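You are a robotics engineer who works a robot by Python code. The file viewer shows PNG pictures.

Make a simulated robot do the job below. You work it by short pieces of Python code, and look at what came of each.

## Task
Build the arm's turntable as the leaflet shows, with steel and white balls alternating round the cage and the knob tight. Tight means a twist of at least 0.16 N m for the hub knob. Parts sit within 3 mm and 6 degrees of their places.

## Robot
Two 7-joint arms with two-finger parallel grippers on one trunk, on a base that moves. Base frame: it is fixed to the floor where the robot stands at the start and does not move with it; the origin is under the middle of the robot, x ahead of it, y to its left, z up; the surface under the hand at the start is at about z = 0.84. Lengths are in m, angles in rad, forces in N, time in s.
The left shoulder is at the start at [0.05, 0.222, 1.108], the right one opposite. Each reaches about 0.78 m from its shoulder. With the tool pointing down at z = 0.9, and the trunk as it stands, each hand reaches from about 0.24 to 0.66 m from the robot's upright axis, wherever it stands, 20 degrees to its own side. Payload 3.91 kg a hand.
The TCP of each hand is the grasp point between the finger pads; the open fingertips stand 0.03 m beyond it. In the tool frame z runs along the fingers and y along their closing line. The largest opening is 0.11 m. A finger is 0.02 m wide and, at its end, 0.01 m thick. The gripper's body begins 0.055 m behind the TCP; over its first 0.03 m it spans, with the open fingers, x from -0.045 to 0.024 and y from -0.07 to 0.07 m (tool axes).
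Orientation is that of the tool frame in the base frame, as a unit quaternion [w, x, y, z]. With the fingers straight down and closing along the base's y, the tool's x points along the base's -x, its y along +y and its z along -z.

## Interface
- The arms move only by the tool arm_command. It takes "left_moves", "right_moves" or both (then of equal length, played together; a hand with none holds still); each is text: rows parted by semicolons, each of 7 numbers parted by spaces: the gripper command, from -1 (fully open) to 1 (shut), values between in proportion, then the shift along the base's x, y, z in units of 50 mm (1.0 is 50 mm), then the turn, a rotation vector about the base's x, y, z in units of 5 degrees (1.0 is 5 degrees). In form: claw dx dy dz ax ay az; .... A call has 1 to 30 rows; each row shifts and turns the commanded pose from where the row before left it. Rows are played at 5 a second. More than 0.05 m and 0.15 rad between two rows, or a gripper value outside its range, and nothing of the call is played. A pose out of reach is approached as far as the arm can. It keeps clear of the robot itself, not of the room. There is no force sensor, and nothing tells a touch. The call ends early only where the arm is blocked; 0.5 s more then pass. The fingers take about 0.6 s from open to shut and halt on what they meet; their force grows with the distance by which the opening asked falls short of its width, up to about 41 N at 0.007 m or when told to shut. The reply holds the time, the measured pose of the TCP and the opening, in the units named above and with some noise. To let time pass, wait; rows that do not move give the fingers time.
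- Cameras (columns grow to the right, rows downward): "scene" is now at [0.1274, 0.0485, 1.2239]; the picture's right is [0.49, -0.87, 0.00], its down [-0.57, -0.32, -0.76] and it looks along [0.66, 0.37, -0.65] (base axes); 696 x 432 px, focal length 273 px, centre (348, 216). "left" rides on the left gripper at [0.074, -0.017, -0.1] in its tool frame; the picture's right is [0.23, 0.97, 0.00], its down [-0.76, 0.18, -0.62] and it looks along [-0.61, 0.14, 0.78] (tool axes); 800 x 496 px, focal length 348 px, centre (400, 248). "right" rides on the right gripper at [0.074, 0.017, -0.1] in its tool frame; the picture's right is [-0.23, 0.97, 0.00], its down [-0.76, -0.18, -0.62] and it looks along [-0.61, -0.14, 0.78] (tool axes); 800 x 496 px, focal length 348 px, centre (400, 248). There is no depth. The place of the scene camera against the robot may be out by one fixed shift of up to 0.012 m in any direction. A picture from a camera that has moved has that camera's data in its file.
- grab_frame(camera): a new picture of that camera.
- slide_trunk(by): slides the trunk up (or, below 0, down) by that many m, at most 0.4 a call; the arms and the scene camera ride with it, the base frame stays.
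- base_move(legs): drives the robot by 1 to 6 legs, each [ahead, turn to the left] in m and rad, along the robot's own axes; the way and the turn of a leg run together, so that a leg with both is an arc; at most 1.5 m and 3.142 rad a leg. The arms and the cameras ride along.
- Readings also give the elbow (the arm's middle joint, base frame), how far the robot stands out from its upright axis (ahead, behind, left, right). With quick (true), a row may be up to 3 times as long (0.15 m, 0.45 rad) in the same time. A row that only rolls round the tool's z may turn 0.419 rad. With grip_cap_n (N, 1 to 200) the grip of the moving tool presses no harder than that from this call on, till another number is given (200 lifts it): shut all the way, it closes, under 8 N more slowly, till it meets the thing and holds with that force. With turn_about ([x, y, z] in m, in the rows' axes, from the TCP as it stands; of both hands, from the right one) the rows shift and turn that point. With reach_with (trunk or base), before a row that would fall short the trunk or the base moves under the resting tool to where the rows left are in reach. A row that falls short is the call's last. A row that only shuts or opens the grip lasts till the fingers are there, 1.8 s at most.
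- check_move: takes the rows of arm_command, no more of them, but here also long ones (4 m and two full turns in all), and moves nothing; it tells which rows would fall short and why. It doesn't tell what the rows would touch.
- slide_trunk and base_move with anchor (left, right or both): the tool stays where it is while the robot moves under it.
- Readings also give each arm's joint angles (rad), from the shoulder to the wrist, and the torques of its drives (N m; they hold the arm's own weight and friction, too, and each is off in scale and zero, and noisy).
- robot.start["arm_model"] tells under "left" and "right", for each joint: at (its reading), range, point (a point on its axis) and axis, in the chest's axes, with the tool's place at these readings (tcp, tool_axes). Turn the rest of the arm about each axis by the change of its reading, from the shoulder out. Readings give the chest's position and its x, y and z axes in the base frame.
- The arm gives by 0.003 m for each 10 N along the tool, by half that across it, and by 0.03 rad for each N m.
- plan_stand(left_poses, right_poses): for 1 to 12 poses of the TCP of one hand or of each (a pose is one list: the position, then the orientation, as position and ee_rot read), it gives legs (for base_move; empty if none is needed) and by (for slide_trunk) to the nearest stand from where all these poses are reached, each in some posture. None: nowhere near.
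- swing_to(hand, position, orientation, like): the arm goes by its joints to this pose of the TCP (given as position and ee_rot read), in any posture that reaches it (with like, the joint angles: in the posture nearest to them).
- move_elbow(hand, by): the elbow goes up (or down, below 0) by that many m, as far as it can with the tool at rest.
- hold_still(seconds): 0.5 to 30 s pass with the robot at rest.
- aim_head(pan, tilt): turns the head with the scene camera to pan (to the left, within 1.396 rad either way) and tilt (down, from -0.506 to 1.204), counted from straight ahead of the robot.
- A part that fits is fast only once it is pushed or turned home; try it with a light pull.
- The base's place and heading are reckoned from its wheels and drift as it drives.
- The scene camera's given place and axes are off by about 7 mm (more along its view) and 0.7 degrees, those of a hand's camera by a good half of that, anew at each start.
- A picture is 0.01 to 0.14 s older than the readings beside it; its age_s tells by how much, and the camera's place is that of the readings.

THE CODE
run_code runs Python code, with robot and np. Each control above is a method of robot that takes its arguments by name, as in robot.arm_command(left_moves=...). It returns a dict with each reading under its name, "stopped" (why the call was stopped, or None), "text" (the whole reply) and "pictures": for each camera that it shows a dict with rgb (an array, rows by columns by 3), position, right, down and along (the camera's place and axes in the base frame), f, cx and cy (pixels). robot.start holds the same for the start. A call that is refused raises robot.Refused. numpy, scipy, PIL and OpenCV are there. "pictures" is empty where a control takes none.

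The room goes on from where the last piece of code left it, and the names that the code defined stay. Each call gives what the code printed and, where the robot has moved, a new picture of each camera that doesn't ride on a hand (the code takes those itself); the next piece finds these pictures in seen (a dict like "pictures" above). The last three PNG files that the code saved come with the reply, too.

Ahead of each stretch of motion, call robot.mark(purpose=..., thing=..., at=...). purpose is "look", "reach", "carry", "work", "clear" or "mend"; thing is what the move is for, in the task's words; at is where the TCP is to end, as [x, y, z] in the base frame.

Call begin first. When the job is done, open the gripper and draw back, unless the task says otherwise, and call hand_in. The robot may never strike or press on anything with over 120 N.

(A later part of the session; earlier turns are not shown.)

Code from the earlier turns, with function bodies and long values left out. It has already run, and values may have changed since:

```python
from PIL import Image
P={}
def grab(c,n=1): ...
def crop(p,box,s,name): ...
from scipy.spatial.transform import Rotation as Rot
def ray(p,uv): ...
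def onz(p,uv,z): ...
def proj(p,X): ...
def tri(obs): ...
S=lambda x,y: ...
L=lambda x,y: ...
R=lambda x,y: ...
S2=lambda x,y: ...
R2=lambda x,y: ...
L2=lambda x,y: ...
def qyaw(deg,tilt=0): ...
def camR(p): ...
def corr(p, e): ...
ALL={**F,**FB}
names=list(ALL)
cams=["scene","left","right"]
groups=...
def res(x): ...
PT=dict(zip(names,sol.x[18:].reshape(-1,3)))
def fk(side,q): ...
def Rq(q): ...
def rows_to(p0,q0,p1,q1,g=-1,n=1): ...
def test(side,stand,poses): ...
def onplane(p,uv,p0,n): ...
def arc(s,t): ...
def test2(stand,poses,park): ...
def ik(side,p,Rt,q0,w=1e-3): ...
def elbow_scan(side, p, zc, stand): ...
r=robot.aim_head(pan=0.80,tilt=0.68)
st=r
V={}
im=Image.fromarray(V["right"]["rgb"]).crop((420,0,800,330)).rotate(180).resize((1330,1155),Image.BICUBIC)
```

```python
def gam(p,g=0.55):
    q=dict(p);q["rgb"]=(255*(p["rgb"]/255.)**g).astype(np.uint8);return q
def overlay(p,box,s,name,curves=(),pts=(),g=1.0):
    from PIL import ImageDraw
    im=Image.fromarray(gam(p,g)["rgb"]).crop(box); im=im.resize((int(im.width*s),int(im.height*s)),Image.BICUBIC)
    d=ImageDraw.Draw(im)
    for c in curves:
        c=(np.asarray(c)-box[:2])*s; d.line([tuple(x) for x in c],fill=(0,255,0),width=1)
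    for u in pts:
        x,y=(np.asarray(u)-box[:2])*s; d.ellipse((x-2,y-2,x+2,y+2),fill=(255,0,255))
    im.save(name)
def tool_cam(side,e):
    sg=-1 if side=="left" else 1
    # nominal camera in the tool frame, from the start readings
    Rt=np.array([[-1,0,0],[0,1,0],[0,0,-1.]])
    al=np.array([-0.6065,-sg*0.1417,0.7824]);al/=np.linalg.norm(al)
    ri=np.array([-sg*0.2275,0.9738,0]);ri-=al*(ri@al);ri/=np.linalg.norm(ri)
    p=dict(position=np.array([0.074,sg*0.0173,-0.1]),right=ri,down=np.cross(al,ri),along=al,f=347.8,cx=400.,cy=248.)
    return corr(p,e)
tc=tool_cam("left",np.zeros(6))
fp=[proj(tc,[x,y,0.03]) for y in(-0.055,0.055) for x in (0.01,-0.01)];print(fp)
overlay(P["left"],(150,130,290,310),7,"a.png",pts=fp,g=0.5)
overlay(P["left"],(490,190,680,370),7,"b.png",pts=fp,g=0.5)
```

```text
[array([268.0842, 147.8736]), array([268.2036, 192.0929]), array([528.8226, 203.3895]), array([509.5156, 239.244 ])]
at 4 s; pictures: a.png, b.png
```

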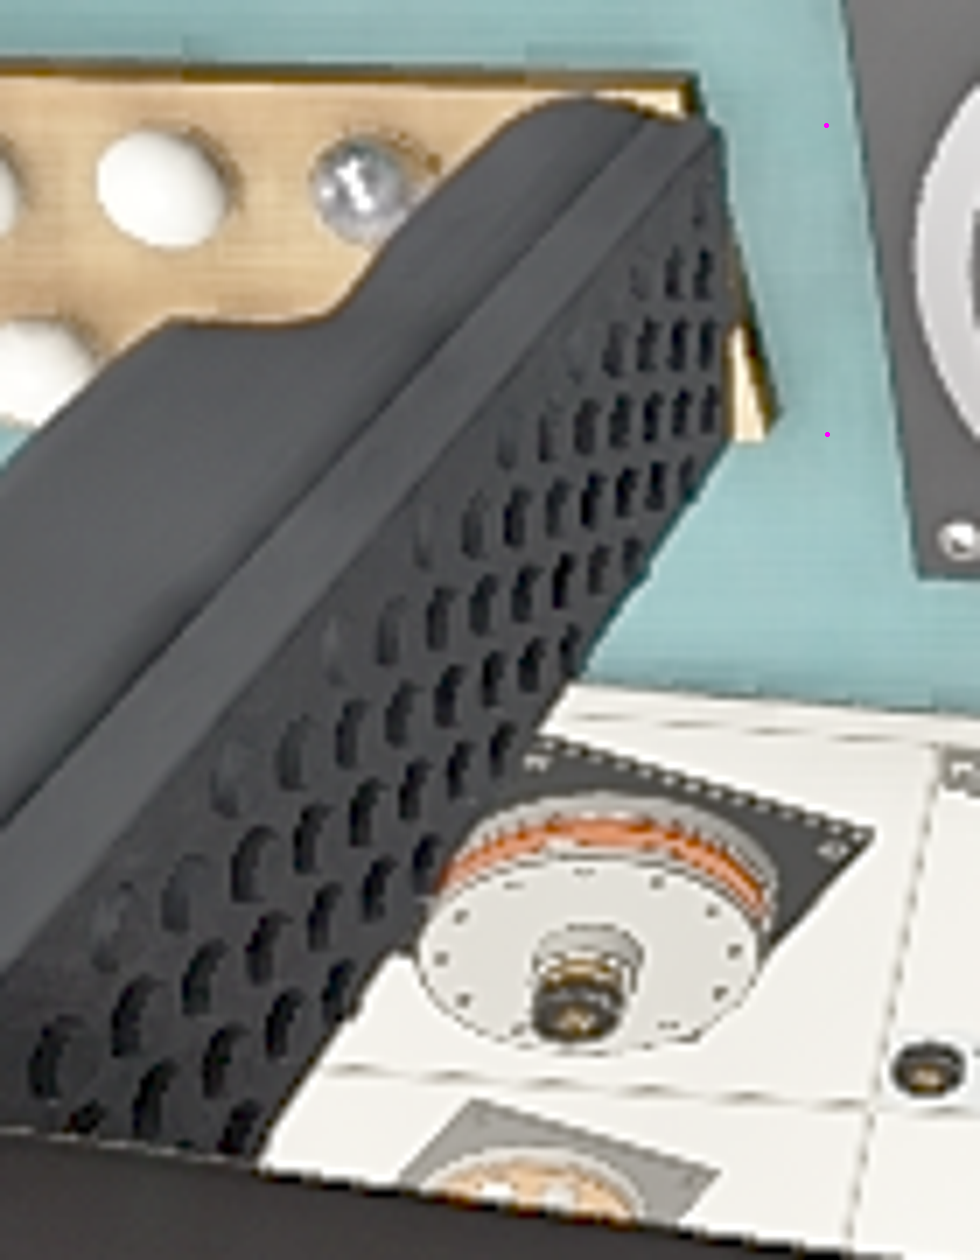

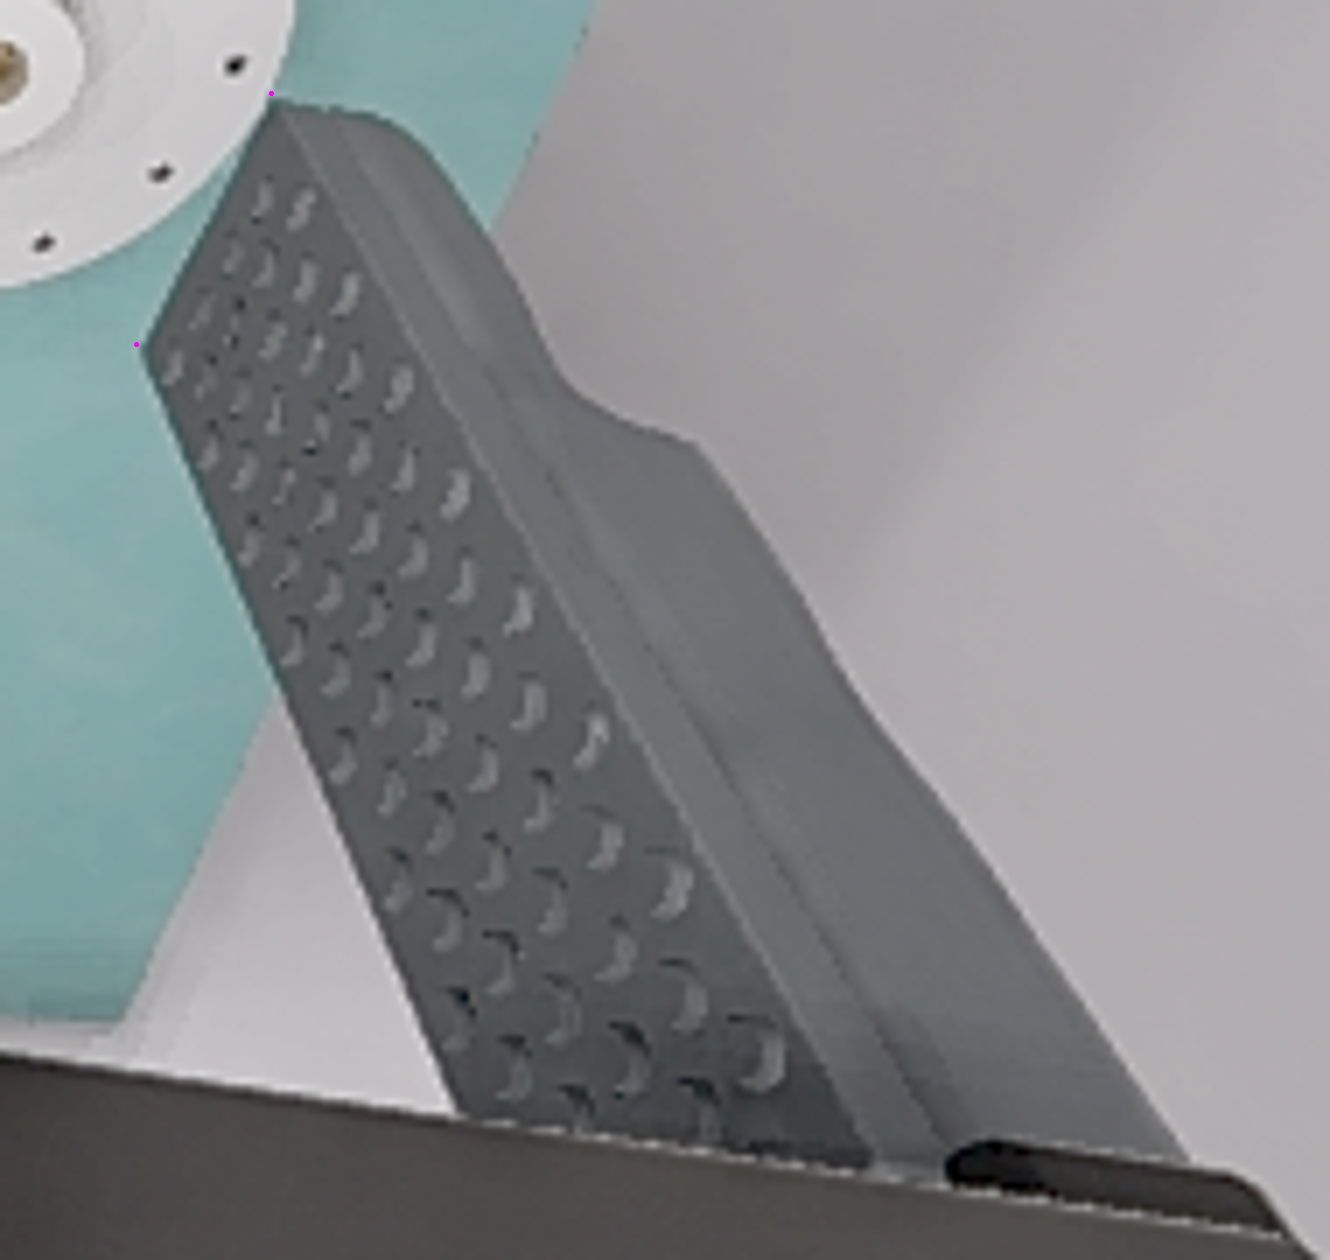

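```python
class BA:
    def __init__(s):
        s.par={};s.prior={};s.views={};s.obs=[];s.extra={}
    def add(s,n,v,sig=None,mu=None):
        s.par[n]=np.atleast_1d(np.array(v,float))
        if sig is not None: s.prior[n]=(np.array(v if mu is None else mu,float),np.array(sig,float))
    def view(s,n,cam,p,pre=False,ps=0.0007,rs=0.002):
        s.views[n]=(cam,p,pre);s.add("v_"+n,np.zeros(6),[ps]*3+[rs]*3)
    def cam(s,n,par=None):
        par=par or s.par;cam,p,pre=s.views[n];q=dict(p)
        Rm=Rot.from_matrix(camR(p)).as_matrix();pos=np.array(p["position"]);e=par["m_"+cam];v=par["v_"+n]
        # pose noise: about the TCP for a hand camera
        piv=pos+Rm@np.array([0,0,0.125]) if cam!="scene" else pos
        pos=pos+Rm@e[:3];Rm=Rm@Rot.from_rotvec(e[3:]).as_matrix()
        dR=Rot.from_rotvec(v[3:]).as_matrix();pos=piv+dR@(pos-piv)+v[:3];Rm=dR@Rm
        if cam=="scene": pos=pos+par["shift"]
        if pre:
            o=par["odo"];Rz=Rot.from_euler('z',o[2]).as_matrix();pos=Rz@pos+[o[0],o[1],0];Rm=Rz@Rm
        q["position"]=pos;q["right"],q["down"],q["along"]=Rm.T;return q
    def res(s,par,detail=False):
        C={n:s.cam(n,par) for n in s.views};out=[]
        for o in s.obs: out.append(np.ravel(o[2](C[o[0]],par)))
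        if detail: return out
        for f in s.extra.values(): out.append(np.ravel(f(par)))
        for n,(mu,sg) in s.prior.items(): out.append(np.ravel((par[n]-mu)/sg))
        return np.concatenate(out)
    def solve(s,show=(),it=8):
        ks=list(s.par);ix=np.cumsum([0]+[len(s.par[k]) for k in ks])
        un=lambda x:{k:x[ix[i]:ix[i+1]] for i,k in enumerate(ks)}
        x=np.concatenate([s.par[k] for k in ks])
        for _ in range(it):
            r0=s.res(un(x));J=np.empty((len(r0),len(x)))
            for j in range(len(x)):
                y=x.copy();y[j]+=1e-6;J[:,j]=(s.res(un(y))-r0)/1e-6
            w=1/np.sqrt(1+(r0/3)**2);H=(J*w[:,None]).T@J+np.eye(len(x))*1.0
            dx=-np.linalg.solve(H,J.T@(w*r0));x=x+dx
            if np.abs(dx).max()<3e-5: break
        s.par=un(x);s.sd=un(np.sqrt(np.diag(np.linalg.inv(H))));r0=s.res(s.par)
        print("chi2",round(r0@r0,1),"n",len(r0),"p",len(x))
        for k in ks:
            if any(k.startswith(a) for a in show): print(" ",k,s.par[k],"+-",s.sd[k]*1000)
    def pt(s,view,name,uv,sg=0.3):
        uv=np.array(uv,float)
        s.obs.append((view,name,lambda c,par:(proj(c,par[name])-uv)/sg))
    def bad(s,t=2.5):
        for o,r in zip(s.obs,s.res(s.par,True)):
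            if np.sqrt(np.mean(r**2))>t: print("  bad",o[0],o[1],np.round(np.sqrt(np.mean(r**2)),1),r[:4])
B=BA()
B.add("m_scene",np.zeros(6),[.005,.005,.01,.008,.008,.008]);B.add("m_left",np.zeros(6),[.003,.003,.005,.005,.005,.005]);B.add("m_right",np.zeros(6),[.003,.003,.005,.005,.005,.005])
B.add("shift",np.zeros(3),0.006);B.add("odo",np.zeros(3),[.006,.006,.015])
for k in names: B.add(k,PT[k])
for i,c in enumerate(cams):
    B.view("P"+c,c,P[c],True);B.view("V"+c,c,V[c])
    for k in names:
        if ALL[k][i] is not None: B.pt("P"+c,k,ALL[k][i],1.0 if k in("tnl","tnr") else 0.3)
def addpts(view,org,s,d,sg=0.3):
    for k,(x,y) in d.items(): B.pt(view,k,(org[0]+x/s,org[1]+y/s),sg)
addpts("Vleft",(340,0),4,dict(s_nr=(123,24),s_fr=(212,504),s_fl=(616,432),tip=(409,292),plat=(1265,127),knob=(1012,595),cage=(974,895),leaf_bl=(623,579)))
addpts("Vleft",(200,20),6,dict(sn1=(769,305),sn2=(580,362),wn1=(396,418),wn2=(218,470),sf1=(845,519),sf2=(664,563),wf1=(487,613),wf2=(318,660),tray_nl=(838,165),tray_nr=(103,396),tray_fl=(967,562),tray_fr=(295,745)))
addpts("Vscene",(200,150),6,dict(s_fl=(772,538),s_fr=(1140,649),s_nl=(572,832),s_nr=(1002,996),tip=(872,603),peg=(463,674),plat=(256,456),knob=(561,311),cage=(696,146),leaf_bl=(829,455)))
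addpts("Vscene",(390,260),8,dict(sf1=(216,152),sf2=(410,200),wf1=(609,250),wf2=(816,304),sn1=(197,305),sn2=(399,359),wn1=(612,417),wn2=(832,477),tray_nr=(936,616),tray_fr=(893,285),tray_fl=(133,98)))
addpts("Vright",(800,330),-3.5,dict(wf2=(1126,838),wf1=(1001,940),wn2=(1207,958),wn1=(1079,1073),sf2=(862,1052),tray_fr=(1154,752),tray_nr=(1310,968)))
for i,g in enumerate(groups):
    B.extra["g%d"%i]=(lambda g:lambda par:(lambda z:(z-z.mean())/0.0002)(np.array([par[k][2] for k in g])))(g)
B.add("fing",[0,0.01,0.03,0],[0.0005,0.0004,0.0005,0.0007])  # x offset, half width, tip z, gap error
FO=[(0.1101,np.array([(252.6,148.1),(254,193.7),(529.4,204.1),(510.3,239.6)]))]
def fingres(par):
    tc=tool_cam("left",par["m_left"]);f=par["fing"];out=[]
    for gap,uv in FO:
        X=np.array([[f[0]+sx*f[1],sy*(gap+f[3])/2,f[2]] for sy in(-1,1) for sx in (1,-1)]);out.append((proj(tc,X)-uv).ravel()/0.6)
    return np.concatenate(out)
B.extra["fing"]=fingres
import time;t0=time.time()
B.solve(show=["m_","odo","shift","fing"]+names);B.bad();print(fingres(B.par),time.time()-t0)
```

```text
chi2 113.7 n 312 p 136
  m_scene [-0.0029  0.0004 -0.0171 -0.0012  0.0048  0.0017] +- [3.9226 3.9684 5.43   3.0959 3.1767 2.4738]
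  m_left [ 0.0025 -0.001   0.0073  0.0027 -0.0007  0.0095] +- [0.492  0.6617 1.0168 2.9817 2.8429 1.8102]
  m_right [ 0.0024 -0.0001  0.0044 -0.0029  0.0015  0.0041] +- [2.0378 1.4423 2.1569 3.1442 2.9481 2.5607]
  shift [-0.0061  0.0012  0.0027] +- [4.725  4.2428 4.5997]
  odo [ 0.0003 -0.0002  0.0022] +- [1.7418 1.4057 1.9655]
  s_fl [0.5438 0.2605 0.8454] +- [2.377  1.8036 5.4937]
  s_fr [0.5596 0.1299 0.8454] +- [2.5212 1.0931 5.492 ]
  s_nl [0.413  0.2443 0.8454] +- [1.404  1.5634 5.4911]
  s_nr [0.4289 0.1137 0.8454] +- [1.4464 1.0307 5.4881]
  tip [0.487  0.1874 0.9032] +- [1.7243 1.0694 4.814 ]
  peg [0.4355 0.3019 0.8583] +- [1.5424 2.1634 5.4054]
  knob [0.6007 0.3967 0.8569] +- [3.0993 3.4174 5.5481]
  cage [0.7152 0.41   0.8696] +- [4.5121 3.7301 5.4816]
  plat [0.4649 0.4153 0.8758] +- [1.7627 3.4614 5.2371]
  sn1 [0.4874 0.0588 0.859 ] +- [1.8163 1.388  5.3284]
  sn2 [0.4953 0.0197 0.859 ] +- [1.8931 1.7405 5.3281]
  wn1 [ 0.5036 -0.0192  0.8589] +- [1.9811 2.1314 5.3272]
  wn2 [ 0.5117 -0.058   0.8589] +- [2.0691 2.5449 5.3288]
  sf1 [0.527  0.0673 0.8588] +- [2.1723 1.3461 5.329 ]
  sf2 [0.5347 0.0281 0.8589] +- [2.2537 1.6886 5.3296]
  wf1 [ 0.5427 -0.011   0.859 ] +- [2.3399 2.0668 5.3286]
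  wf2 [ 0.5507 -0.0499  0.8589] +- [2.4319 2.4756 5.3288]
  tray_nl [0.4659 0.0748 0.8494] +- [1.6693 1.2677 5.454 ]
  tray_nr [ 0.4985 -0.0806  0.8493] +- [1.989  2.7941 5.4534]
  tray_fl [0.5406 0.0902 0.8493] +- [2.3194 1.2119 5.4533]
  tray_fr [ 0.5728 -0.0654  0.8493] +- [2.6841 2.6611 5.4548]
  tnl [0.318  0.5382 0.8351] +- [2.1822 5.5029 6.1698]
  tnr [ 0.4075 -0.1923  0.8351] +- [1.9447 4.4257 6.1657]
  leaf_bl [0.5932 0.2688 0.8445] +- [2.9324 1.9608 5.6124]
  fing [0.     0.0097 0.0299 0.0003] +- [0.4889 0.1418 0.4928 0.6733]
[-0.0837 -0.1693  0.5027 -0.9281 -0.0559 -0.1091 -0.28    1.4227] 5.486163854598999
at 4 s; pictures: none, as the robot has not moved
```

```python
def chest(st):
    return np.array(st["chest position"]),Rot.from_matrix(np.array(st["chest axes"]).T).as_matrix()
c0,Rc=chest(st);print(Rc)
def wfk(side,q,st):
    c0,Rc=chest(st);p,Rm,pts=fk(side,q);return c0+Rc@p,Rc@Rm,pts@Rc.T+c0
def wik(side,p,quat,q0,st,w=1e-3):
    c0,Rc=chest(st);return ik(side,Rc.T@(np.array(p)-c0),Rc.T@Rq(quat).as_matrix(),np.array(q0),w)
ql=np.array(st["left_joint angles"]);print(wfk("left",ql,st)[0])
for tgt,yw in [([0.60,0.40,1.04],25),([0.55,0.38,1.06],20)]:
  for q0 in ([2.0,1.0,-1.9,1.6,-0.3,1.4,-2.4],[1.7,0.9,-1.5,1.6,0,1.5,-2.4],[1.7,0.9,1.5,1.6,0,1.5,-2.4],[2.4,0.9,-2.2,1.6,-0.5,1.2,-2.4],[1.7,0.9,-1.5,1.6,-1.5,1.5,-2.4],[1.7,0.9,1.5,1.6,-1.5,1.5,-2.4]):
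    q,e=wik("left",tgt,qyaw(yw),q0,st);print(tgt,q,round(e,4),"elbow",wfk("left",q,st)[2][3])
```

```text
[[ 0.963   0.2696  0.    ]
 [-0.2696  0.963  -0.    ]
 [-0.      0.      1.    ]]
[0.4735 0.1406 1.2133]
[0.6, 0.4, 1.04] [ 2.2402  1.4506 -1.9142  1.4666 -1.5274  1.8985 -2.4226] 0.0 elbow [0.3328 0.4569 1.1364]
[0.6, 0.4, 1.04] [ 1.9063  1.4568 -1.5377  1.4667 -1.5708  1.9391 -2.4216] 0.0 elbow [0.3365 0.4561 1.1262]
[0.6, 0.4, 1.04] [ 2.7932  0.4843  2.5656  1.4948 -0.2244  1.0723 -3.002 ] 0.0503 elbow [0.3488 0.3018 1.3451]
[0.6, 0.4, 1.04] [ 2.6375  1.4143 -2.3822  1.4665 -1.4566  1.8317 -2.4281] 0.0 elbow [0.3275 0.457  1.1535]
[0.6, 0.4, 1.04] [ 1.8212  1.456  -1.442   1.4667 -1.5817  1.9492 -2.4217] 0.0 elbow [0.3374 0.4558 1.1238]
[0.6, 0.4, 1.04] [ 2.7932  0.4843  2.5656  1.4948 -0.2244  1.0723 -3.002 ] 0.0503 elbow [0.3488 0.3018 1.3451]
[0.55, 0.38, 1.06] [ 0.2446  2.0233 -0.1883  1.6982 -1.126   1.5906 -2.4864] 0.0 elbow [0.2701 0.4496 1.2357]
[0.55, 0.38, 1.06] [ 0.2462  2.0194 -0.1863  1.6982 -1.1294  1.5943 -2.4847] 0.0 elbow [0.2703 0.45   1.2347]
[0.55, 0.38, 1.06] [ 2.9671  0.436   2.5616  1.6768 -0.3309  1.1161 -3.002 ] 0.0603 elbow [0.3054 0.3008 1.3662]
[0.55, 0.38, 1.06] [ 2.9671  1.533  -2.528   1.6842 -1.4735  2.0071 -2.3692] 0.0332 elbow [0.308  0.4677 1.1275]
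[0.55, 0.38, 1.06] [ 0.3334  1.779  -0.0475  1.6981 -1.3309  1.8294 -2.4007] 0.0 elbow [0.2864 0.468  1.1717]
[0.55, 0.38, 1.06] [ 2.9671  0.436   2.5616  1.6768 -0.3309  1.1161 -3.002 ] 0.0603 elbow [0.3054 0.3008 1.3662]
at 4 s; pictures: none, as the robot has not moved
```

```python
for tgt,yw in [([0.62,0.41,1.01],25),([0.60,0.41,0.99],25),([0.65,0.41,0.99],25)]:
  for q0 in ([1.7,1.2,-1.3,1.4,-1.57,1.7,-2.5],):
    q,e=wik("left",tgt,qyaw(yw),q0,st);print(tgt,q,round(e,4),"elbow",wfk("left",q,st)[2][3])
    for s in np.linspace(0,1,7):
        p,Rm,pts=wfk("left",ql+(q-ql)*s,st);print("    ",p,"tilt",np.round(np.degrees(np.arccos(-Rm[2,2]))),"elbow",pts[3])
p0=np.array(st["left_position"])
print(robot.check_move(left_moves=rows_to(p0,st["left_ee_rot"],[0.62,0.41,1.01],qyaw(25))+";"+rows_to([0.62,0.41,1.01],qyaw(25),[0.715,0.41,0.89],qyaw(25)))["text"])
```

```text
[0.62, 0.41, 1.01] [ 1.6567  1.4272 -1.3591  1.3821 -1.6156  1.8644 -2.4825] 0.0 elbow [0.3465 0.4516 1.1174]
     [0.4735 0.1406 1.2133] tilt 0.0 elbow [0.3012 0.3611 1.3319]
     [0.5023 0.2523 1.2245] tilt 9.0 elbow [0.2566 0.4127 1.2971]
     [0.5129 0.3507 1.1963] tilt 14.0 elbow [0.2333 0.451  1.2449]
     [0.5248 0.4128 1.1376] tilt 15.0 elbow [0.2356 0.4731 1.1883]
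     [0.5484 0.4336 1.0728] tilt 14.0 elbow [0.2612 0.4788 1.1415]
     [0.5823 0.4255 1.0253] tilt 9.0 elbow [0.3022 0.4703 1.1158]
code17:6: RuntimeWarning: invalid value encountered in arccos
  p,Rm,pts=wfk("left",ql+(q-ql)*s,st);print("    ",p,"tilt",np.round(np.degrees(np.arccos(-Rm[2,2]))),"elbow",pts[3])
     [0.62 0.41 1.01] tilt nan elbow [0.3465 0.4516 1.1174]
[0.6, 0.41, 0.99] [ 1.6168  1.5123 -1.3819  1.4985 -1.5854  1.805  -2.4474] 0.0 elbow [0.324  0.4622 1.1134]
     [0.4735 0.1406 1.2133] tilt 0.0 elbow [0.3012 0.3611 1.3319]
     [0.5009 0.2479 1.2201] tilt 8.0 elbow [0.2566 0.4099 1.3004]
     [0.5102 0.3428 1.1917] tilt 12.0 elbow [0.2309 0.4474 1.2519]
     [0.5191 0.4049 1.1347] tilt 13.0 elbow [0.2283 0.4709 1.1978]
     [0.5377 0.4287 1.0694] tilt 12.0 elbow [0.2476 0.4798 1.1504]
     [0.5662 0.4241 1.0166] tilt 8.0 elbow [0.2828 0.4758 1.1201]
     [0.6  0.41 0.99] tilt nan elbow [0.324  0.4622 1.1134]
[0.65, 0.41, 0.99] [ 1.6254  1.3381 -1.3879  1.2419 -1.6362  1.7979 -2.5348] 0.0 elbow [0.3698 0.4381 1.1164]
     [0.4735 0.1406 1.2133] tilt 0.0 elbow [0.3012 0.3611 1.3319]
     [0.509 0.256 1.225] tilt 10.0 elbow [0.2589 0.415  1.2938]
     [0.5253 0.3586 1.1923] tilt 16.0 elbow [0.2392 0.4537 1.2382]
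     [0.5426 0.4215 1.1259] tilt 18.0 elbow [0.2463 0.4742 1.1796]
     [0.5712 0.4391 1.0539] tilt 17.0 elbow [0.2772 0.4764 1.1328]
     [0.6089 0.4268 1.003 ] tilt 11.0 elbow [0.3227 0.4628 1.1099]
     [0.65 0.41 0.99] tilt nan elbow [0.3698 0.4381 1.1164]
every row is in reach
at 4 s; pictures: scene
```

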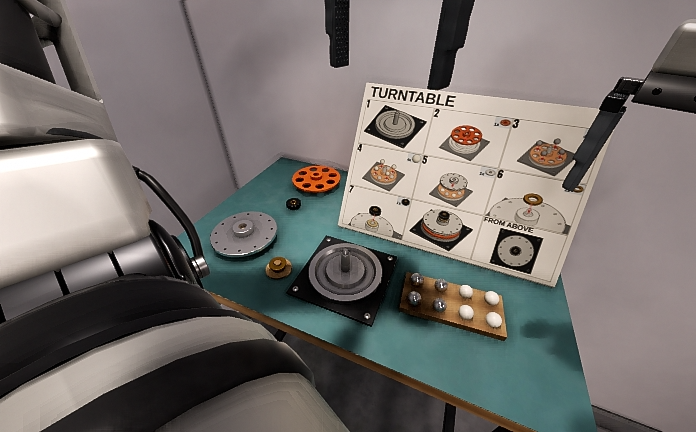

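```python
q,e=wik("left",[0.61,0.41,1.0],qyaw(25),[1.7,1.2,-1.3,1.4,-1.57,1.7,-2.5],st)
robot.mark(purpose="reach",thing="cage",at=[0.715,0.41,0.89])
st=robot.swing_to(hand="left",position=[0.61,0.41,1.0],orientation=qyaw(25),like=[float(v) for v in q])
print(st["text"])
W={}
W["a1"]=grab("left",3);Image.fromarray(W["a1"]["rgb"]).save("a.png")
print({k:v for k,v in W["a1"].items() if k!='rgb'})
```

```text
t: 8.2
left_position: [0.6112, 0.4097, 0.9994]
left_ee_rot: [0.002, -0.217, 0.976, 0.001]
left_finger_gap: 0.1101
left_joint angles: [1.367, 1.466, -1.08, 1.449, -1.63, 1.852, -2.463]
left_joint torques: [5.95, 2.35, 5.89, 1.1, 0.11, -0.08, 0.06]
left_elbow: [0.3362, 0.4573, 1.1118]
right_position: [0.4942, -0.1101, 1.1288]
right_ee_rot: [0.0, 0.137, 0.991, 0.001]
right_finger_gap: 0.1103
right_joint angles: [1.829, 0.115, -1.192, 1.405, -1.363, 2.005, -1.758]
right_joint torques: [11.95, 1.62, 4.08, -1.19, -0.2, -0.13, 0.01]
right_elbow: [0.365, -0.3332, 1.1936]
trunk travel left (down, up): [-0.35, 0.132]
robot x, y, heading: [0.1005, -0.0108, -0.274]
stands out: [0.448, 0.293, 0.605, 0.304]
chest position: [0.1021, -0.0137, 1.1114]
chest axes: [[0.963, -0.2696, 0.0], [0.2696, 0.963, 0.0], [0.0, 0.0, 1.0]]
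head pan, tilt: [0.799, 0.679]
{'position': array([0.5505, 0.3624, 1.099 ]), 'right': array([-0.6185,  0.7857,  0.0004]), 'down': array([0.6143, 0.4832, 0.6239]), 'along': array([ 0.4899,  0.3861, -0.7815]), 'f': 347.8, 'cx': 400.0, 'cy': 248.0, 'age_s': 0.028}
at 8 s; pictures: scene, a.png
```

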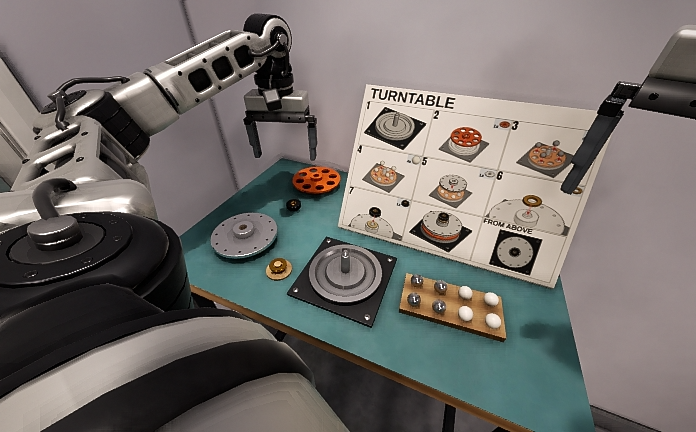

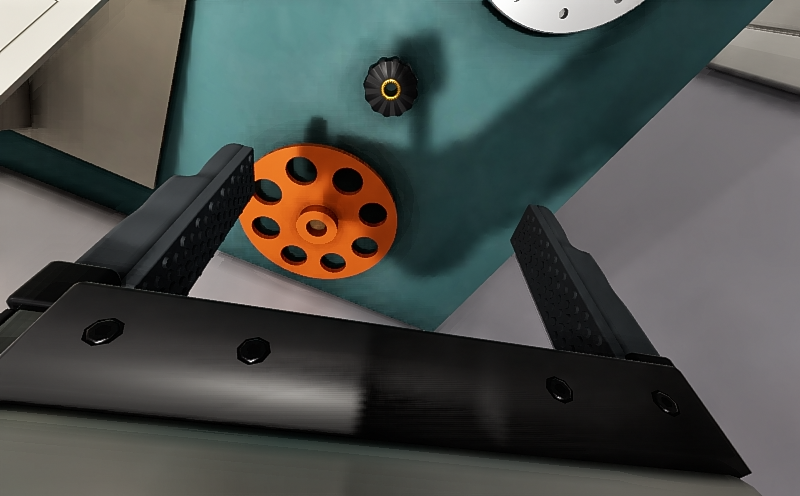

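```python
overlay(W["a1"],(230,125,410,290),7,"a.png",g=0.8)
overlay(W["a1"],(350,45,430,130),10,"b.png",g=0.5)
B.view("a1","left",W["a1"])
c=B.cam("a1");print(proj(c,B.par["cage"]),proj(c,B.par["knob"]))
```

```text
[313.9528 226.666 ] [388.1591  86.7054]
at 8 s; pictures: a.png, b.png
```

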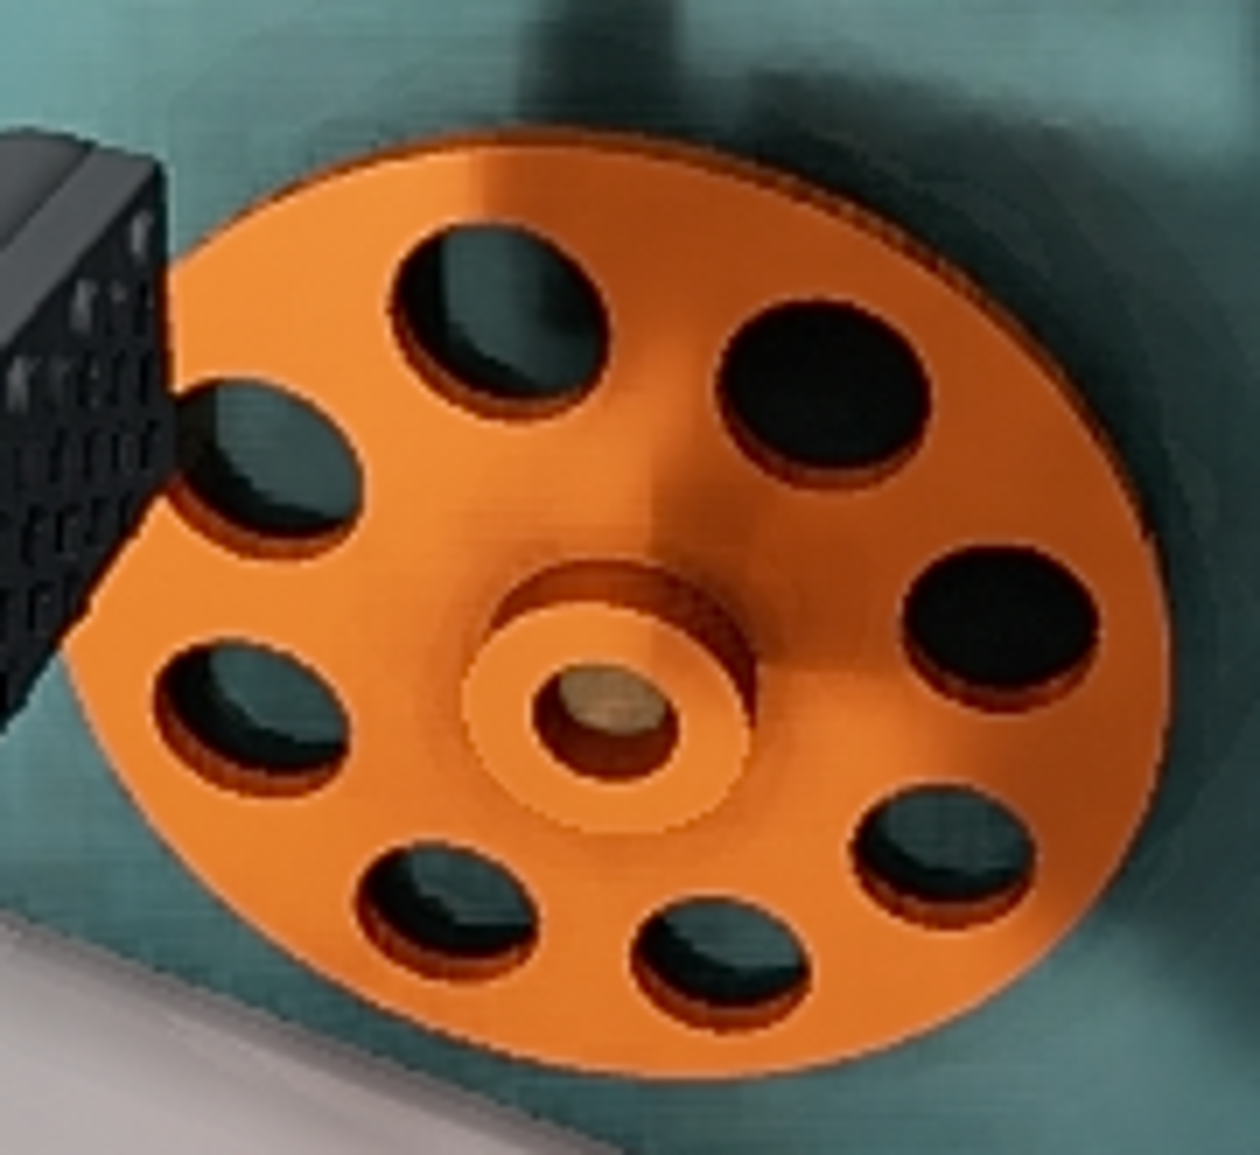

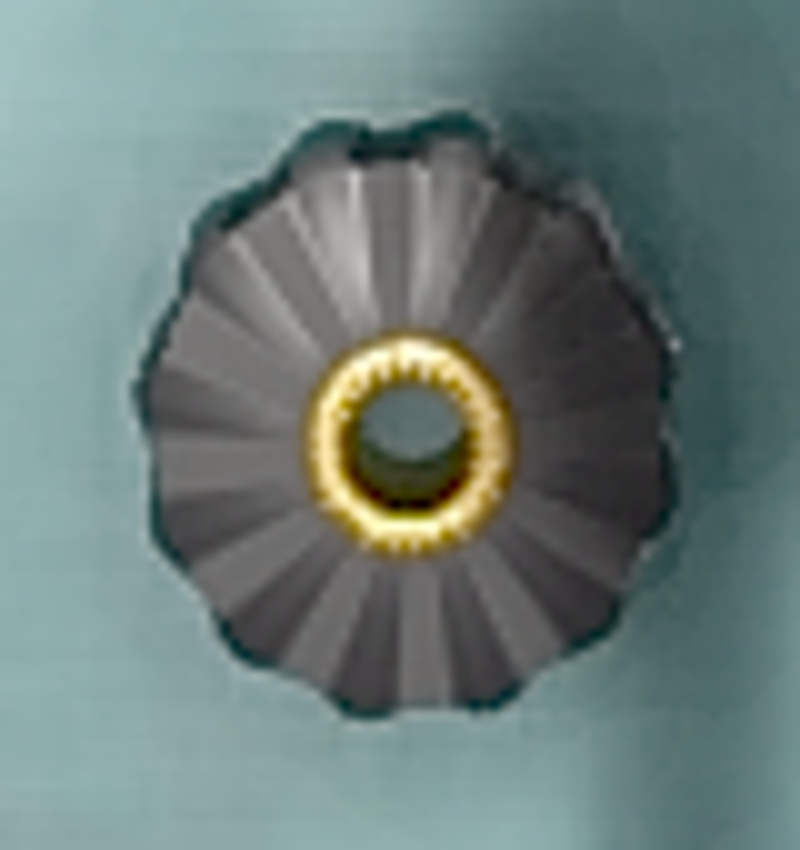

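```python
from scipy.ndimage import map_coordinates,gaussian_filter1d
def circ(c,r,a=None):
    if a is None: a=np.linspace(0,2*np.pi,73)
    return np.stack([c[0]+r*np.cos(a),c[1]+r*np.sin(a),np.full(len(a),c[2])],1)
def bp(c,uv,z):
    uv=np.atleast_2d(uv);d=np.array(c["along"])+np.outer((uv[:,0]-c["cx"])/c["f"],c["right"])+np.outer((uv[:,1]-c["cy"])/c["f"],c["down"])
    return np.array(c["position"])+d*((z-c["position"][2])/d[:,2])[:,None]
def edges(c,cen,r,w=2.5,n=36,arc=None,ch=None,sign=0,thr=6,mask=None):
    img=c["rgb"].astype(float)
    a=np.linspace(0,2*np.pi,n,endpoint=False) if arc is None else np.radians(np.linspace(arc[0],arc[1],n))
    u=proj(c,circ(cen,r,a));t=proj(c,circ(cen,r,a+0.01))-u;t/=np.linalg.norm(t,axis=1)[:,None]
    nn=np.stack([t[:,1],-t[:,0]],1);o=proj(c,circ(cen,r*1.02,a))-u;nn*=np.sign((nn*o).sum(1))[:,None]
    s=np.arange(-w-1,w+1.01,0.1);out=[]
    H,Wd=img.shape[:2]
    for ui,ni,ti in zip(u,nn,t):
        if not(4<ui[0]<Wd-4 and 4<ui[1]<H-4): continue
        if mask is not None and mask[int(ui[1]),int(ui[0])]: continue
        pr=0
        for k in(-0.7,0,0.7):
            q=ui+np.outer(s,ni)+k*ti-0.5
            pr=pr+np.stack([map_coordinates(img[...,j],[q[:,1],q[:,0]],order=1,mode='nearest') for j in range(3)],1)/3
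        g=gaussian_filter1d(pr,5,axis=0,order=1,mode='nearest')*10
        g=np.linalg.norm(g,axis=1) if ch is None else (g@np.array(ch))*(sign if sign else 1)
        if ch is not None and not sign: g=np.abs(g)
        i=10+np.argmax(g[10:-10])
        if g[i]<thr or i<=10 or i>=len(s)-11: continue
        out.append(ui+s[i]*ni)
    return np.array(out).reshape(-1,2)
def cres(c,cen,r,uv):
    X=bp(c,uv,cen[2]);d=X[:,:2]-cen[:2];rr=np.linalg.norm(d,axis=1)
    Y=X.copy();Y[:,:2]=cen[:2]+d/rr[:,None]*r
    T=Y+np.c_[-d[:,1],d[:,0],0*rr]/rr[:,None]*1e-4
    u=proj(c,Y);t=proj(c,T)-u;t/=np.linalg.norm(t,axis=1)[:,None];e=uv-u
    return e[:,0]*t[:,1]-e[:,1]*t[:,0]
def addcirc(B,view,name,fn,sg=0.4,**kw):
    c=B.cam(view);cen,r=fn(B.par);uv=edges(c,cen,r,**kw)
    B.obs=[o for o in B.obs if not(o[0]==view and o[1]==name)]
    if len(uv)<3: return uv
    B.obs.append((view,name,lambda c,par:cres(c,*fn(par),uv)/sg));return uv
# first guess of the cage from clicks in this view
c=B.cam("a1");A=lambda x,y:(230+x/7,125+y/7)
addpts("a1",(230,125),7,dict(cage=(606,720)));addpts("a1",(350,45),10,dict(knob=(411,445)))
B.solve(show=["cage","knob","m_left"]);c=B.cam("a1")
z=B.par["cage"][2]
for dz in (0.006,0.008,0.010):
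    hs=bp(c,[A(498,320),A(823,393),A(1000,628),A(943,855),A(719,963),A(447,910),A(251,718)],z-dz)
    d=hs[:,:2]-B.par["cage"][:2];print(dz,np.linalg.norm(d,axis=1),np.degrees(np.arctan2(d[:,1],d[:,0]))%45)
for n,u,zz in[("hub",A(462,705),z),("bore",A(532,715),z),("R",A(1170,660),z-0.008)]: print(n,np.linalg.norm(bp(c,[u],zz)[0,:2]-B.par["cage"][:2]))
```

```text
chi2 115.0 n 322 p 142
  m_left [ 0.0023 -0.001   0.0071  0.0029  0.0008  0.0094] +- [0.4393 0.6288 0.9972 2.5819 2.4184 1.7401]
  knob [0.6013 0.3991 0.8545] +- [1.1247 0.909  2.0347]
  cage [0.7164 0.4123 0.8675] +- [1.7506 1.1014 2.217 ]
0.006 [0.0463 0.0464 0.0452 0.0434 0.042  0.0414 0.0428] [44.4776  1.8764  3.2979  3.7643  2.2301 44.8156 42.8582]
0.008 [0.0454 0.0454 0.0448 0.0441 0.0436 0.0432 0.0439] [ 0.3738  1.4318  1.7077  1.8888  1.2152  0.3513 44.5736]
0.01 [0.0446 0.0444 0.0444 0.0449 0.0452 0.0449 0.045 ] [1.3055 0.9665 0.091  0.074  0.2736 0.8446 1.2064]
hub 0.015980365553213395
bore 0.008268254674592664
R 0.06358863835568848
at 8 s; pictures: none, as the robot has not moved
```

```python
B.add("cg",[0.016,0.0083,0.0095,0.0635,0.0447,0.0115]);B.add("cph",[np.radians(0.7)])
def cage_fns(pn="cage",ph="cph"):
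    f={"hub":lambda p:(p[pn],p["cg"][0]),"bore":lambda p:(p[pn],p["cg"][1]),"rim":lambda p:(p[pn]-[0,0,p["cg"][2]],p["cg"][3])}
    for k in range(8):
        f["h%d"%k]=(lambda k:lambda p:(p[pn]+[p["cg"][4]*np.cos(p[ph][0]+k*np.pi/4),p["cg"][4]*np.sin(p[ph][0]+k*np.pi/4),-p["cg"][2]],p["cg"][5]))(k)
    return f
import cv2
def fmask(gap,side="left"):
    # pixels hidden by the left gripper
    tc=tool_cam("left",B.par["m_left"]);m=np.zeros((496,800),np.uint8)
    for sy in(-1,1):
        pts=[[x,sy*(gap/2+y),z] for x in(-0.0108,0.0108) for (y,z) in[(-0.0008,0.031),(0.011,0.031),(0.012,0.005),(0.019,0.0),(0.021,-0.05),(-0.0008,-0.05)]]
        cv2.fillConvexPoly(m,cv2.convexHull(proj(tc,np.array(pts)).astype(np.int32)),1)
    cv2.fillPoly(m,[np.array([[0,270],[75,275],[680,358],[800,480],[800,496],[0,496]])],1)
    return cv2.dilate(m,np.ones((5,5),np.uint8))>0
def addcage(view,mask=None,pn="cage",ph="cph",w=2.5,sg=0.5,n=20,skip=()):
    c=B.cam(view);fs=cage_fns(pn,ph);d=B.par[pn][:2]-c["position"][:2];az=np.degrees(np.arctan2(d[1],d[0]));U=[]
    for k,fn in fs.items():
        if k in skip: continue
        if k=="rim": U.append(addcirc(B,view,pn+k,fn,sg,w=w,arc=(az-70,az+70),n=n,ch=[1,0,-0.6],sign=-1,mask=mask))
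        elif k=="hub": U.append(addcirc(B,view,pn+k,fn,sg,w=w,arc=(az+115,az+245),n=n,ch=[1,1,0],sign=-1,mask=mask))
        else: U.append(addcirc(B,view,pn+k,fn,sg,w=w,n=n,ch=[1,0.7,0],sign=1,mask=mask))
    return np.vstack(U)
for it in range(2):
    U=addcage("a1",fmask(0.11));addcage("Pleft",fmask(0.11),w=1.5,n=10,skip=("hub",));addcage("Vleft",fmask(0.11),w=1.5,n=10,skip=("hub",))
    B.solve(show=["cage","cg","cph","m_left","tip","knob"])
B.bad()
c=B.cam("a1");overlay(W["a1"],(230,125,410,290),7,"a.png",curves=[proj(c,circ(*f(B.par))) for f in cage_fns().values()],pts=U)
```

```text
chi2 194.6 n 670 p 149
  m_left [ 0.0028 -0.0006  0.0072  0.0058 -0.0021  0.0088] +- [0.3615 0.5755 0.9913 1.914  1.9381 1.644 ]
  tip [0.4867 0.1877 0.9002] +- [0.9412 0.6133 1.8376]
  knob [0.6013 0.3987 0.853 ] +- [1.0227 0.8171 1.7158]
  cage [0.7174 0.4121 0.8659] +- [1.372  0.9398 1.7255]
  cg [0.0159 0.0081 0.0092 0.0639 0.0449 0.0114] +- [0.146  0.0997 0.1682 0.3314 0.2171 0.0635]
  cph [0.0133] +- [2.5622]
chi2 166.2 n 669 p 149
  m_left [ 0.0028 -0.0006  0.0072  0.0053 -0.0021  0.0087] +- [0.3616 0.5753 0.9918 1.9106 1.9382 1.6436]
  tip [0.4867 0.1877 0.9004] +- [0.9413 0.6131 1.8369]
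  knob [0.6013 0.3987 0.8532] +- [1.0227 0.8175 1.7149]
  cage [0.7173 0.4121 0.8661] +- [1.3717 0.9406 1.7246]
  cg [0.0159 0.0081 0.0092 0.0639 0.0448 0.0114] +- [0.1456 0.0996 0.1674 0.3312 0.2167 0.0633]
  cph [0.0133] +- [2.5669]
at 8 s; pictures: a.png
```

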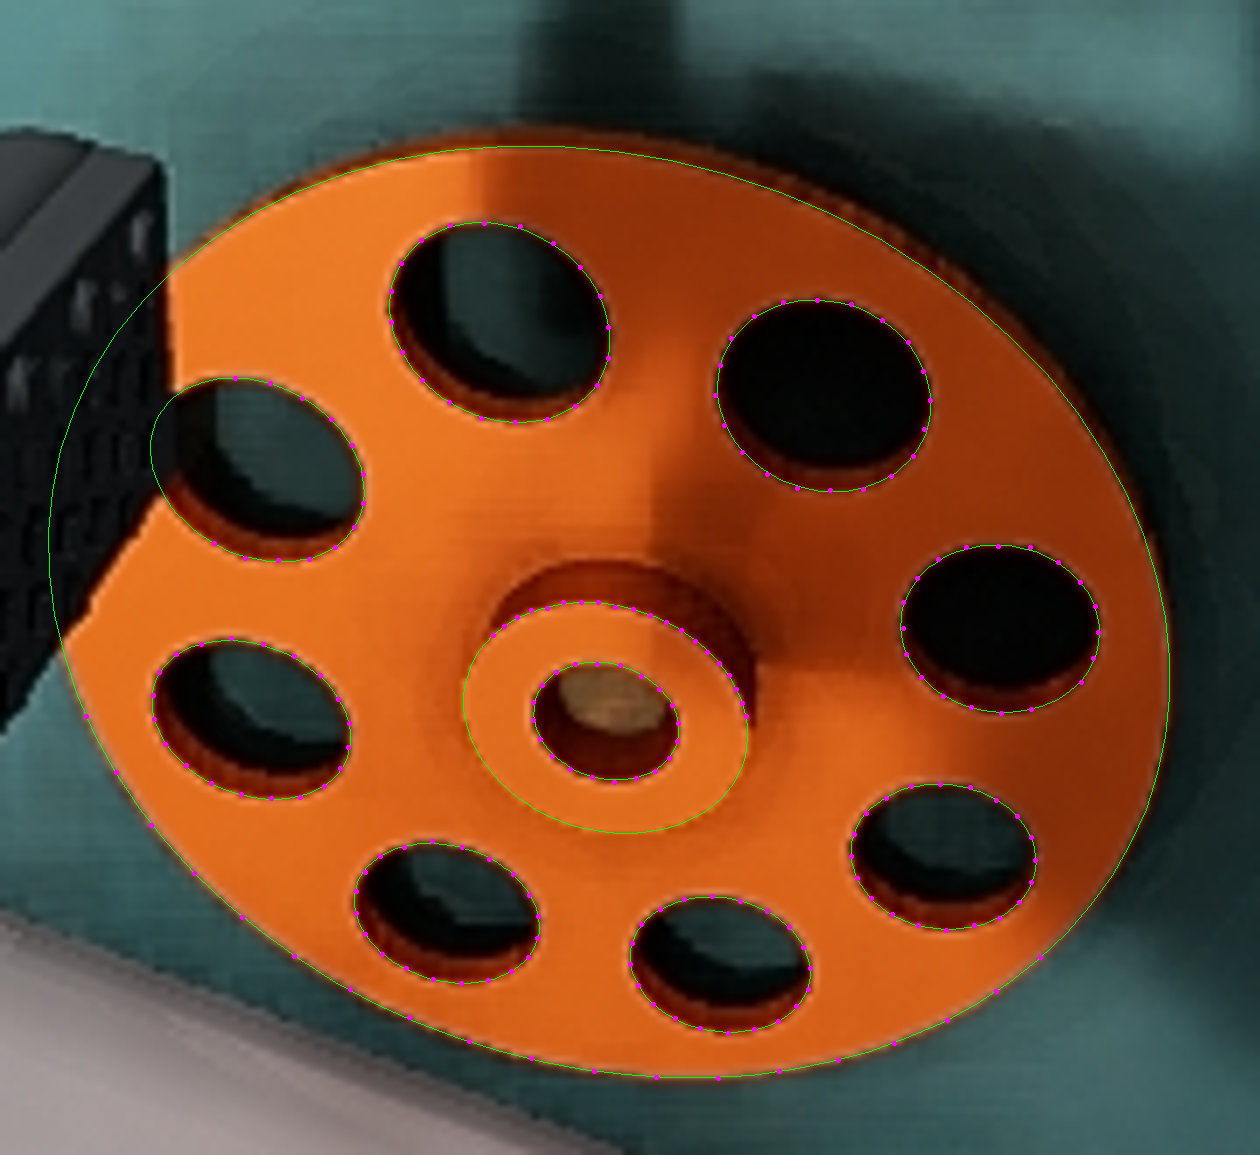

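```python
CMD={"p":np.array([0.61,0.41,1.0]),"R":Rq(qyaw(25)),"g":-1.0}
def G(gap): return float(np.clip(1-gap/0.055,-1,1))
def Ry(yaw): return Rq(qyaw(yaw))
def bez(ctrl,n=400):
    # smooth path: a B-spline over the control points, from the first to the last
    from scipy.interpolate import BSpline
    ctrl=np.array(ctrl,float);k=min(2,len(ctrl)-1)
    t=np.r_[[0]*k,np.linspace(0,1,len(ctrl)-k+1),[1]*k]
    return BSpline(t,ctrl,k)(np.linspace(0,1,n))
def plan(ctrl,R1=None,g=None,v=0.03,gs=(0,1),rs=(0,1),nmin=2,cmd=None,rv=None):
    cmd=cmd or CMD
    path=bez([cmd["p"]]+[np.array(c,float) for c in ctrl]);s=np.r_[0,np.cumsum(np.linalg.norm(np.diff(path,axis=0),axis=1))]
    if rv is None: rv=np.zeros(3) if R1 is None else (R1*cmd["R"].inv()).as_rotvec()
    n=int(max(nmin,np.ceil(s[-1]/v*1.3),np.ceil(np.linalg.norm(rv)/0.135*1.35/(rs[1]-rs[0]))))
    tt=np.linspace(0,1,n+1);u=0.45*tt+0.55*(0.5-0.5*np.cos(np.pi*tt))
    ps=np.stack([np.interp(u*s[-1],s,path[:,i]) for i in range(3)],1) if s[-1]>1e-9 else np.tile(cmd["p"],(n+1,1))
    ur=np.clip((tt-rs[0])/(rs[1]-rs[0]),0,1);ur=0.45*ur+0.55*(0.5-0.5*np.cos(np.pi*ur))
    g1=cmd["g"] if g is None else g;ug=np.clip((tt-gs[0])/(gs[1]-gs[0]),0,1)
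    rows=[[cmd["g"]+(g1-cmd["g"])*ug[i+1],*((ps[i+1]-ps[i])/0.05),*(rv*(ur[i+1]-ur[i])/np.radians(5))] for i in range(n)]
    return rows,{"p":ps[-1],"R":Rot.from_rotvec(rv)*cmd["R"],"g":g1}
def txt(rows): return ";".join(" ".join(f"{v:.5f}" for v in r) for r in rows)
def status(st):
    p=np.array(st["left_position"]);e=(Rq(st["left_ee_rot"])*CMD["R"].inv()).as_rotvec()
    print("t",st["t"],"stopped",st["stopped"],"p",p,"err mm",np.round((p-CMD["p"])*1000,1),"rot err",np.round(e,3),"gap",st["left_finger_gap"],"\n   q",st["left_joint angles"],"tau",st["left_joint torques"],"chest z",st["chest position"][2])
def play(rows,end,right=None,**kw):
    global st
    a=dict(left_moves=txt(rows))
    if right is not None: a["right_moves"]=txt(right)
    ck=robot.check_move(**a)["text"]
    if "every row is in reach" not in ck: raise RuntimeError(ck)
    st=robot.arm_command(**a,**kw);CMD.update(end);status(st);return st
def go(ctrl,R1=None,g=None,kw={},**k):
    rows,end=plan(ctrl,R1,g,**k);return play(rows,end,**kw)
cg=B.par["cage"].copy()
rows,end=plan([[0.69,0.411,0.98],[cg[0],cg[1],0.925]],g=G(0.052),v=0.02)
rc={"p":np.array(st["right_position"]),"R":Rq(st["right_ee_rot"]),"g":-1.0}
rr,_=plan([[0.37,-0.33,1.08]],cmd=rc,v=1,nmin=len(rows))
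print(len(rows),len(rr))
robot.mark(purpose="reach",thing="cage",at=[cg[0],cg[1],0.889])
play(rows,end,right=rr)
print(st["right_position"],st["right_elbow"])
W["a2"]=grab("left",3);Image.fromarray(W["a2"]["rgb"]).save("a.png")
```

```text
9 9
t 10.5 stopped None p [0.7169 0.4125 0.9236] err mm [-0.4  0.4 -1.4] rot err [ 0.    -0.002  0.001] gap 0.052 
   q [1.367, 1.063, -1.136, 0.801, -1.822, 1.681, -2.728] tau [10.22, 1.95, 3.96, 1.9, 0.02, -0.02, 0.11] chest z 1.1113
[0.3717, -0.3279, 1.0813] [0.1752, -0.5207, 1.1792]
at 10 s; pictures: scene, a.png
```

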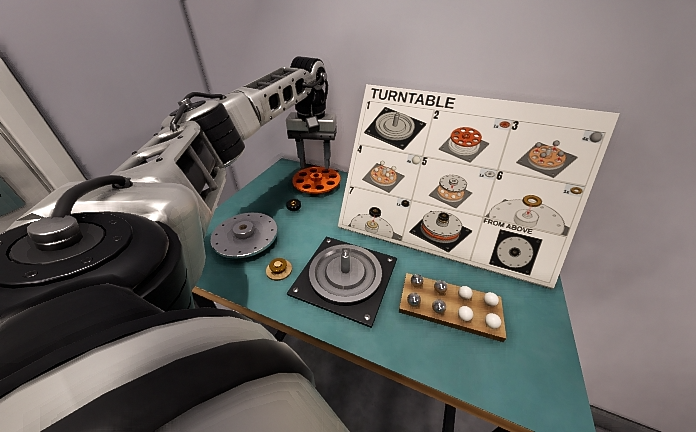

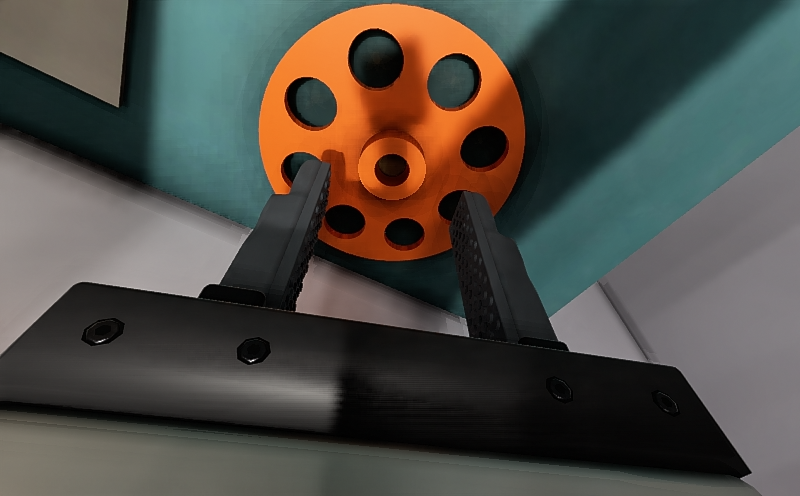

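```python
def tcp_of(p):
    tc=tool_cam("left",np.zeros(6));Rt=Rot.from_matrix(camR(p)@camR(tc).T)
    return np.array(p["position"])-Rt.apply(tc["position"]),Rt
for n,p,cm in[("P",P["left"],None),("a1",W["a1"],[0.61,0.41,1.0]),("a2",W["a2"],CMD["p"])]:
    t,Rt=tcp_of(p);print(n,t,cm,(Rt*Ry(25).inv()).as_rotvec())
for i in range(3):
    p=robot.grab_frame(camera="left");print(p["pictures"]["left"]["position"],p.get("left_position"))
B.view("a2","left",W["a2"])
U=addcage("a2",fmask(0.052),w=6);B.solve(show=["cage"])
U=addcage("a2",fmask(0.052),w=2);B.solve(show=["cage","cg","m_left","tip","v_a"]);B.bad()
c=B.cam("a2");tc=tool_cam("left",B.par["m_left"])
overlay(W["a2"],(240,0,550,280),4,"a.png",curves=[proj(c,circ(*f(B.par))) for f in cage_fns().values()],pts=[proj(tc,[x,y,0.03]) for y in(-0.026,0.026) for x in (0.0097,-0.0097)],g=0.6)
```

```text
P [0.3175 0.2477 1.2118] None [-0.0007 -0.0004 -0.4365]
a1 [0.6103 0.4095 0.9991] [0.61, 0.41, 1.0] [ 0.0011 -0.0008  0.001 ]
a2 [0.7161 0.4117 0.9235] [0.7173 0.4121 0.925 ] [-0.0006 -0.0006  0.0025]
[0.6564 0.3647 1.0235] None
[0.6564 0.3647 1.0235] None
[0.6564 0.3647 1.0235] None
chi2 1007.1 n 850 p 155
  cage [0.7174 0.4117 0.8665] +- [0.9351 0.6495 1.298 ]
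chi2 235.4 n 849 p 155
  m_left [ 0.0029 -0.0007  0.0072  0.0051 -0.003   0.0086] +- [0.3236 0.5492 0.9812 1.5262 1.6661 1.5588]
  tip [0.4867 0.1875 0.9006] +- [0.8512 0.5716 1.5792]
  cage [0.7172 0.4116 0.8665] +- [0.9323 0.6479 1.2971]
  v_a1 [ 0.     -0.0007 -0.0002 -0.0014  0.0005 -0.    ] +- [0.4756 0.4879 0.5081 1.5896 1.5993 1.3936]
  cg [0.0159 0.0082 0.0093 0.0638 0.0448 0.0114] +- [0.0814 0.0557 0.1223 0.2449 0.1614 0.0447]
  v_a2 [-0.      0.0003 -0.      0.0001 -0.001  -0.0005] +- [0.5481 0.5206 0.5291 1.6025 1.5741 1.4297]
at 10 s; pictures: a.png
```

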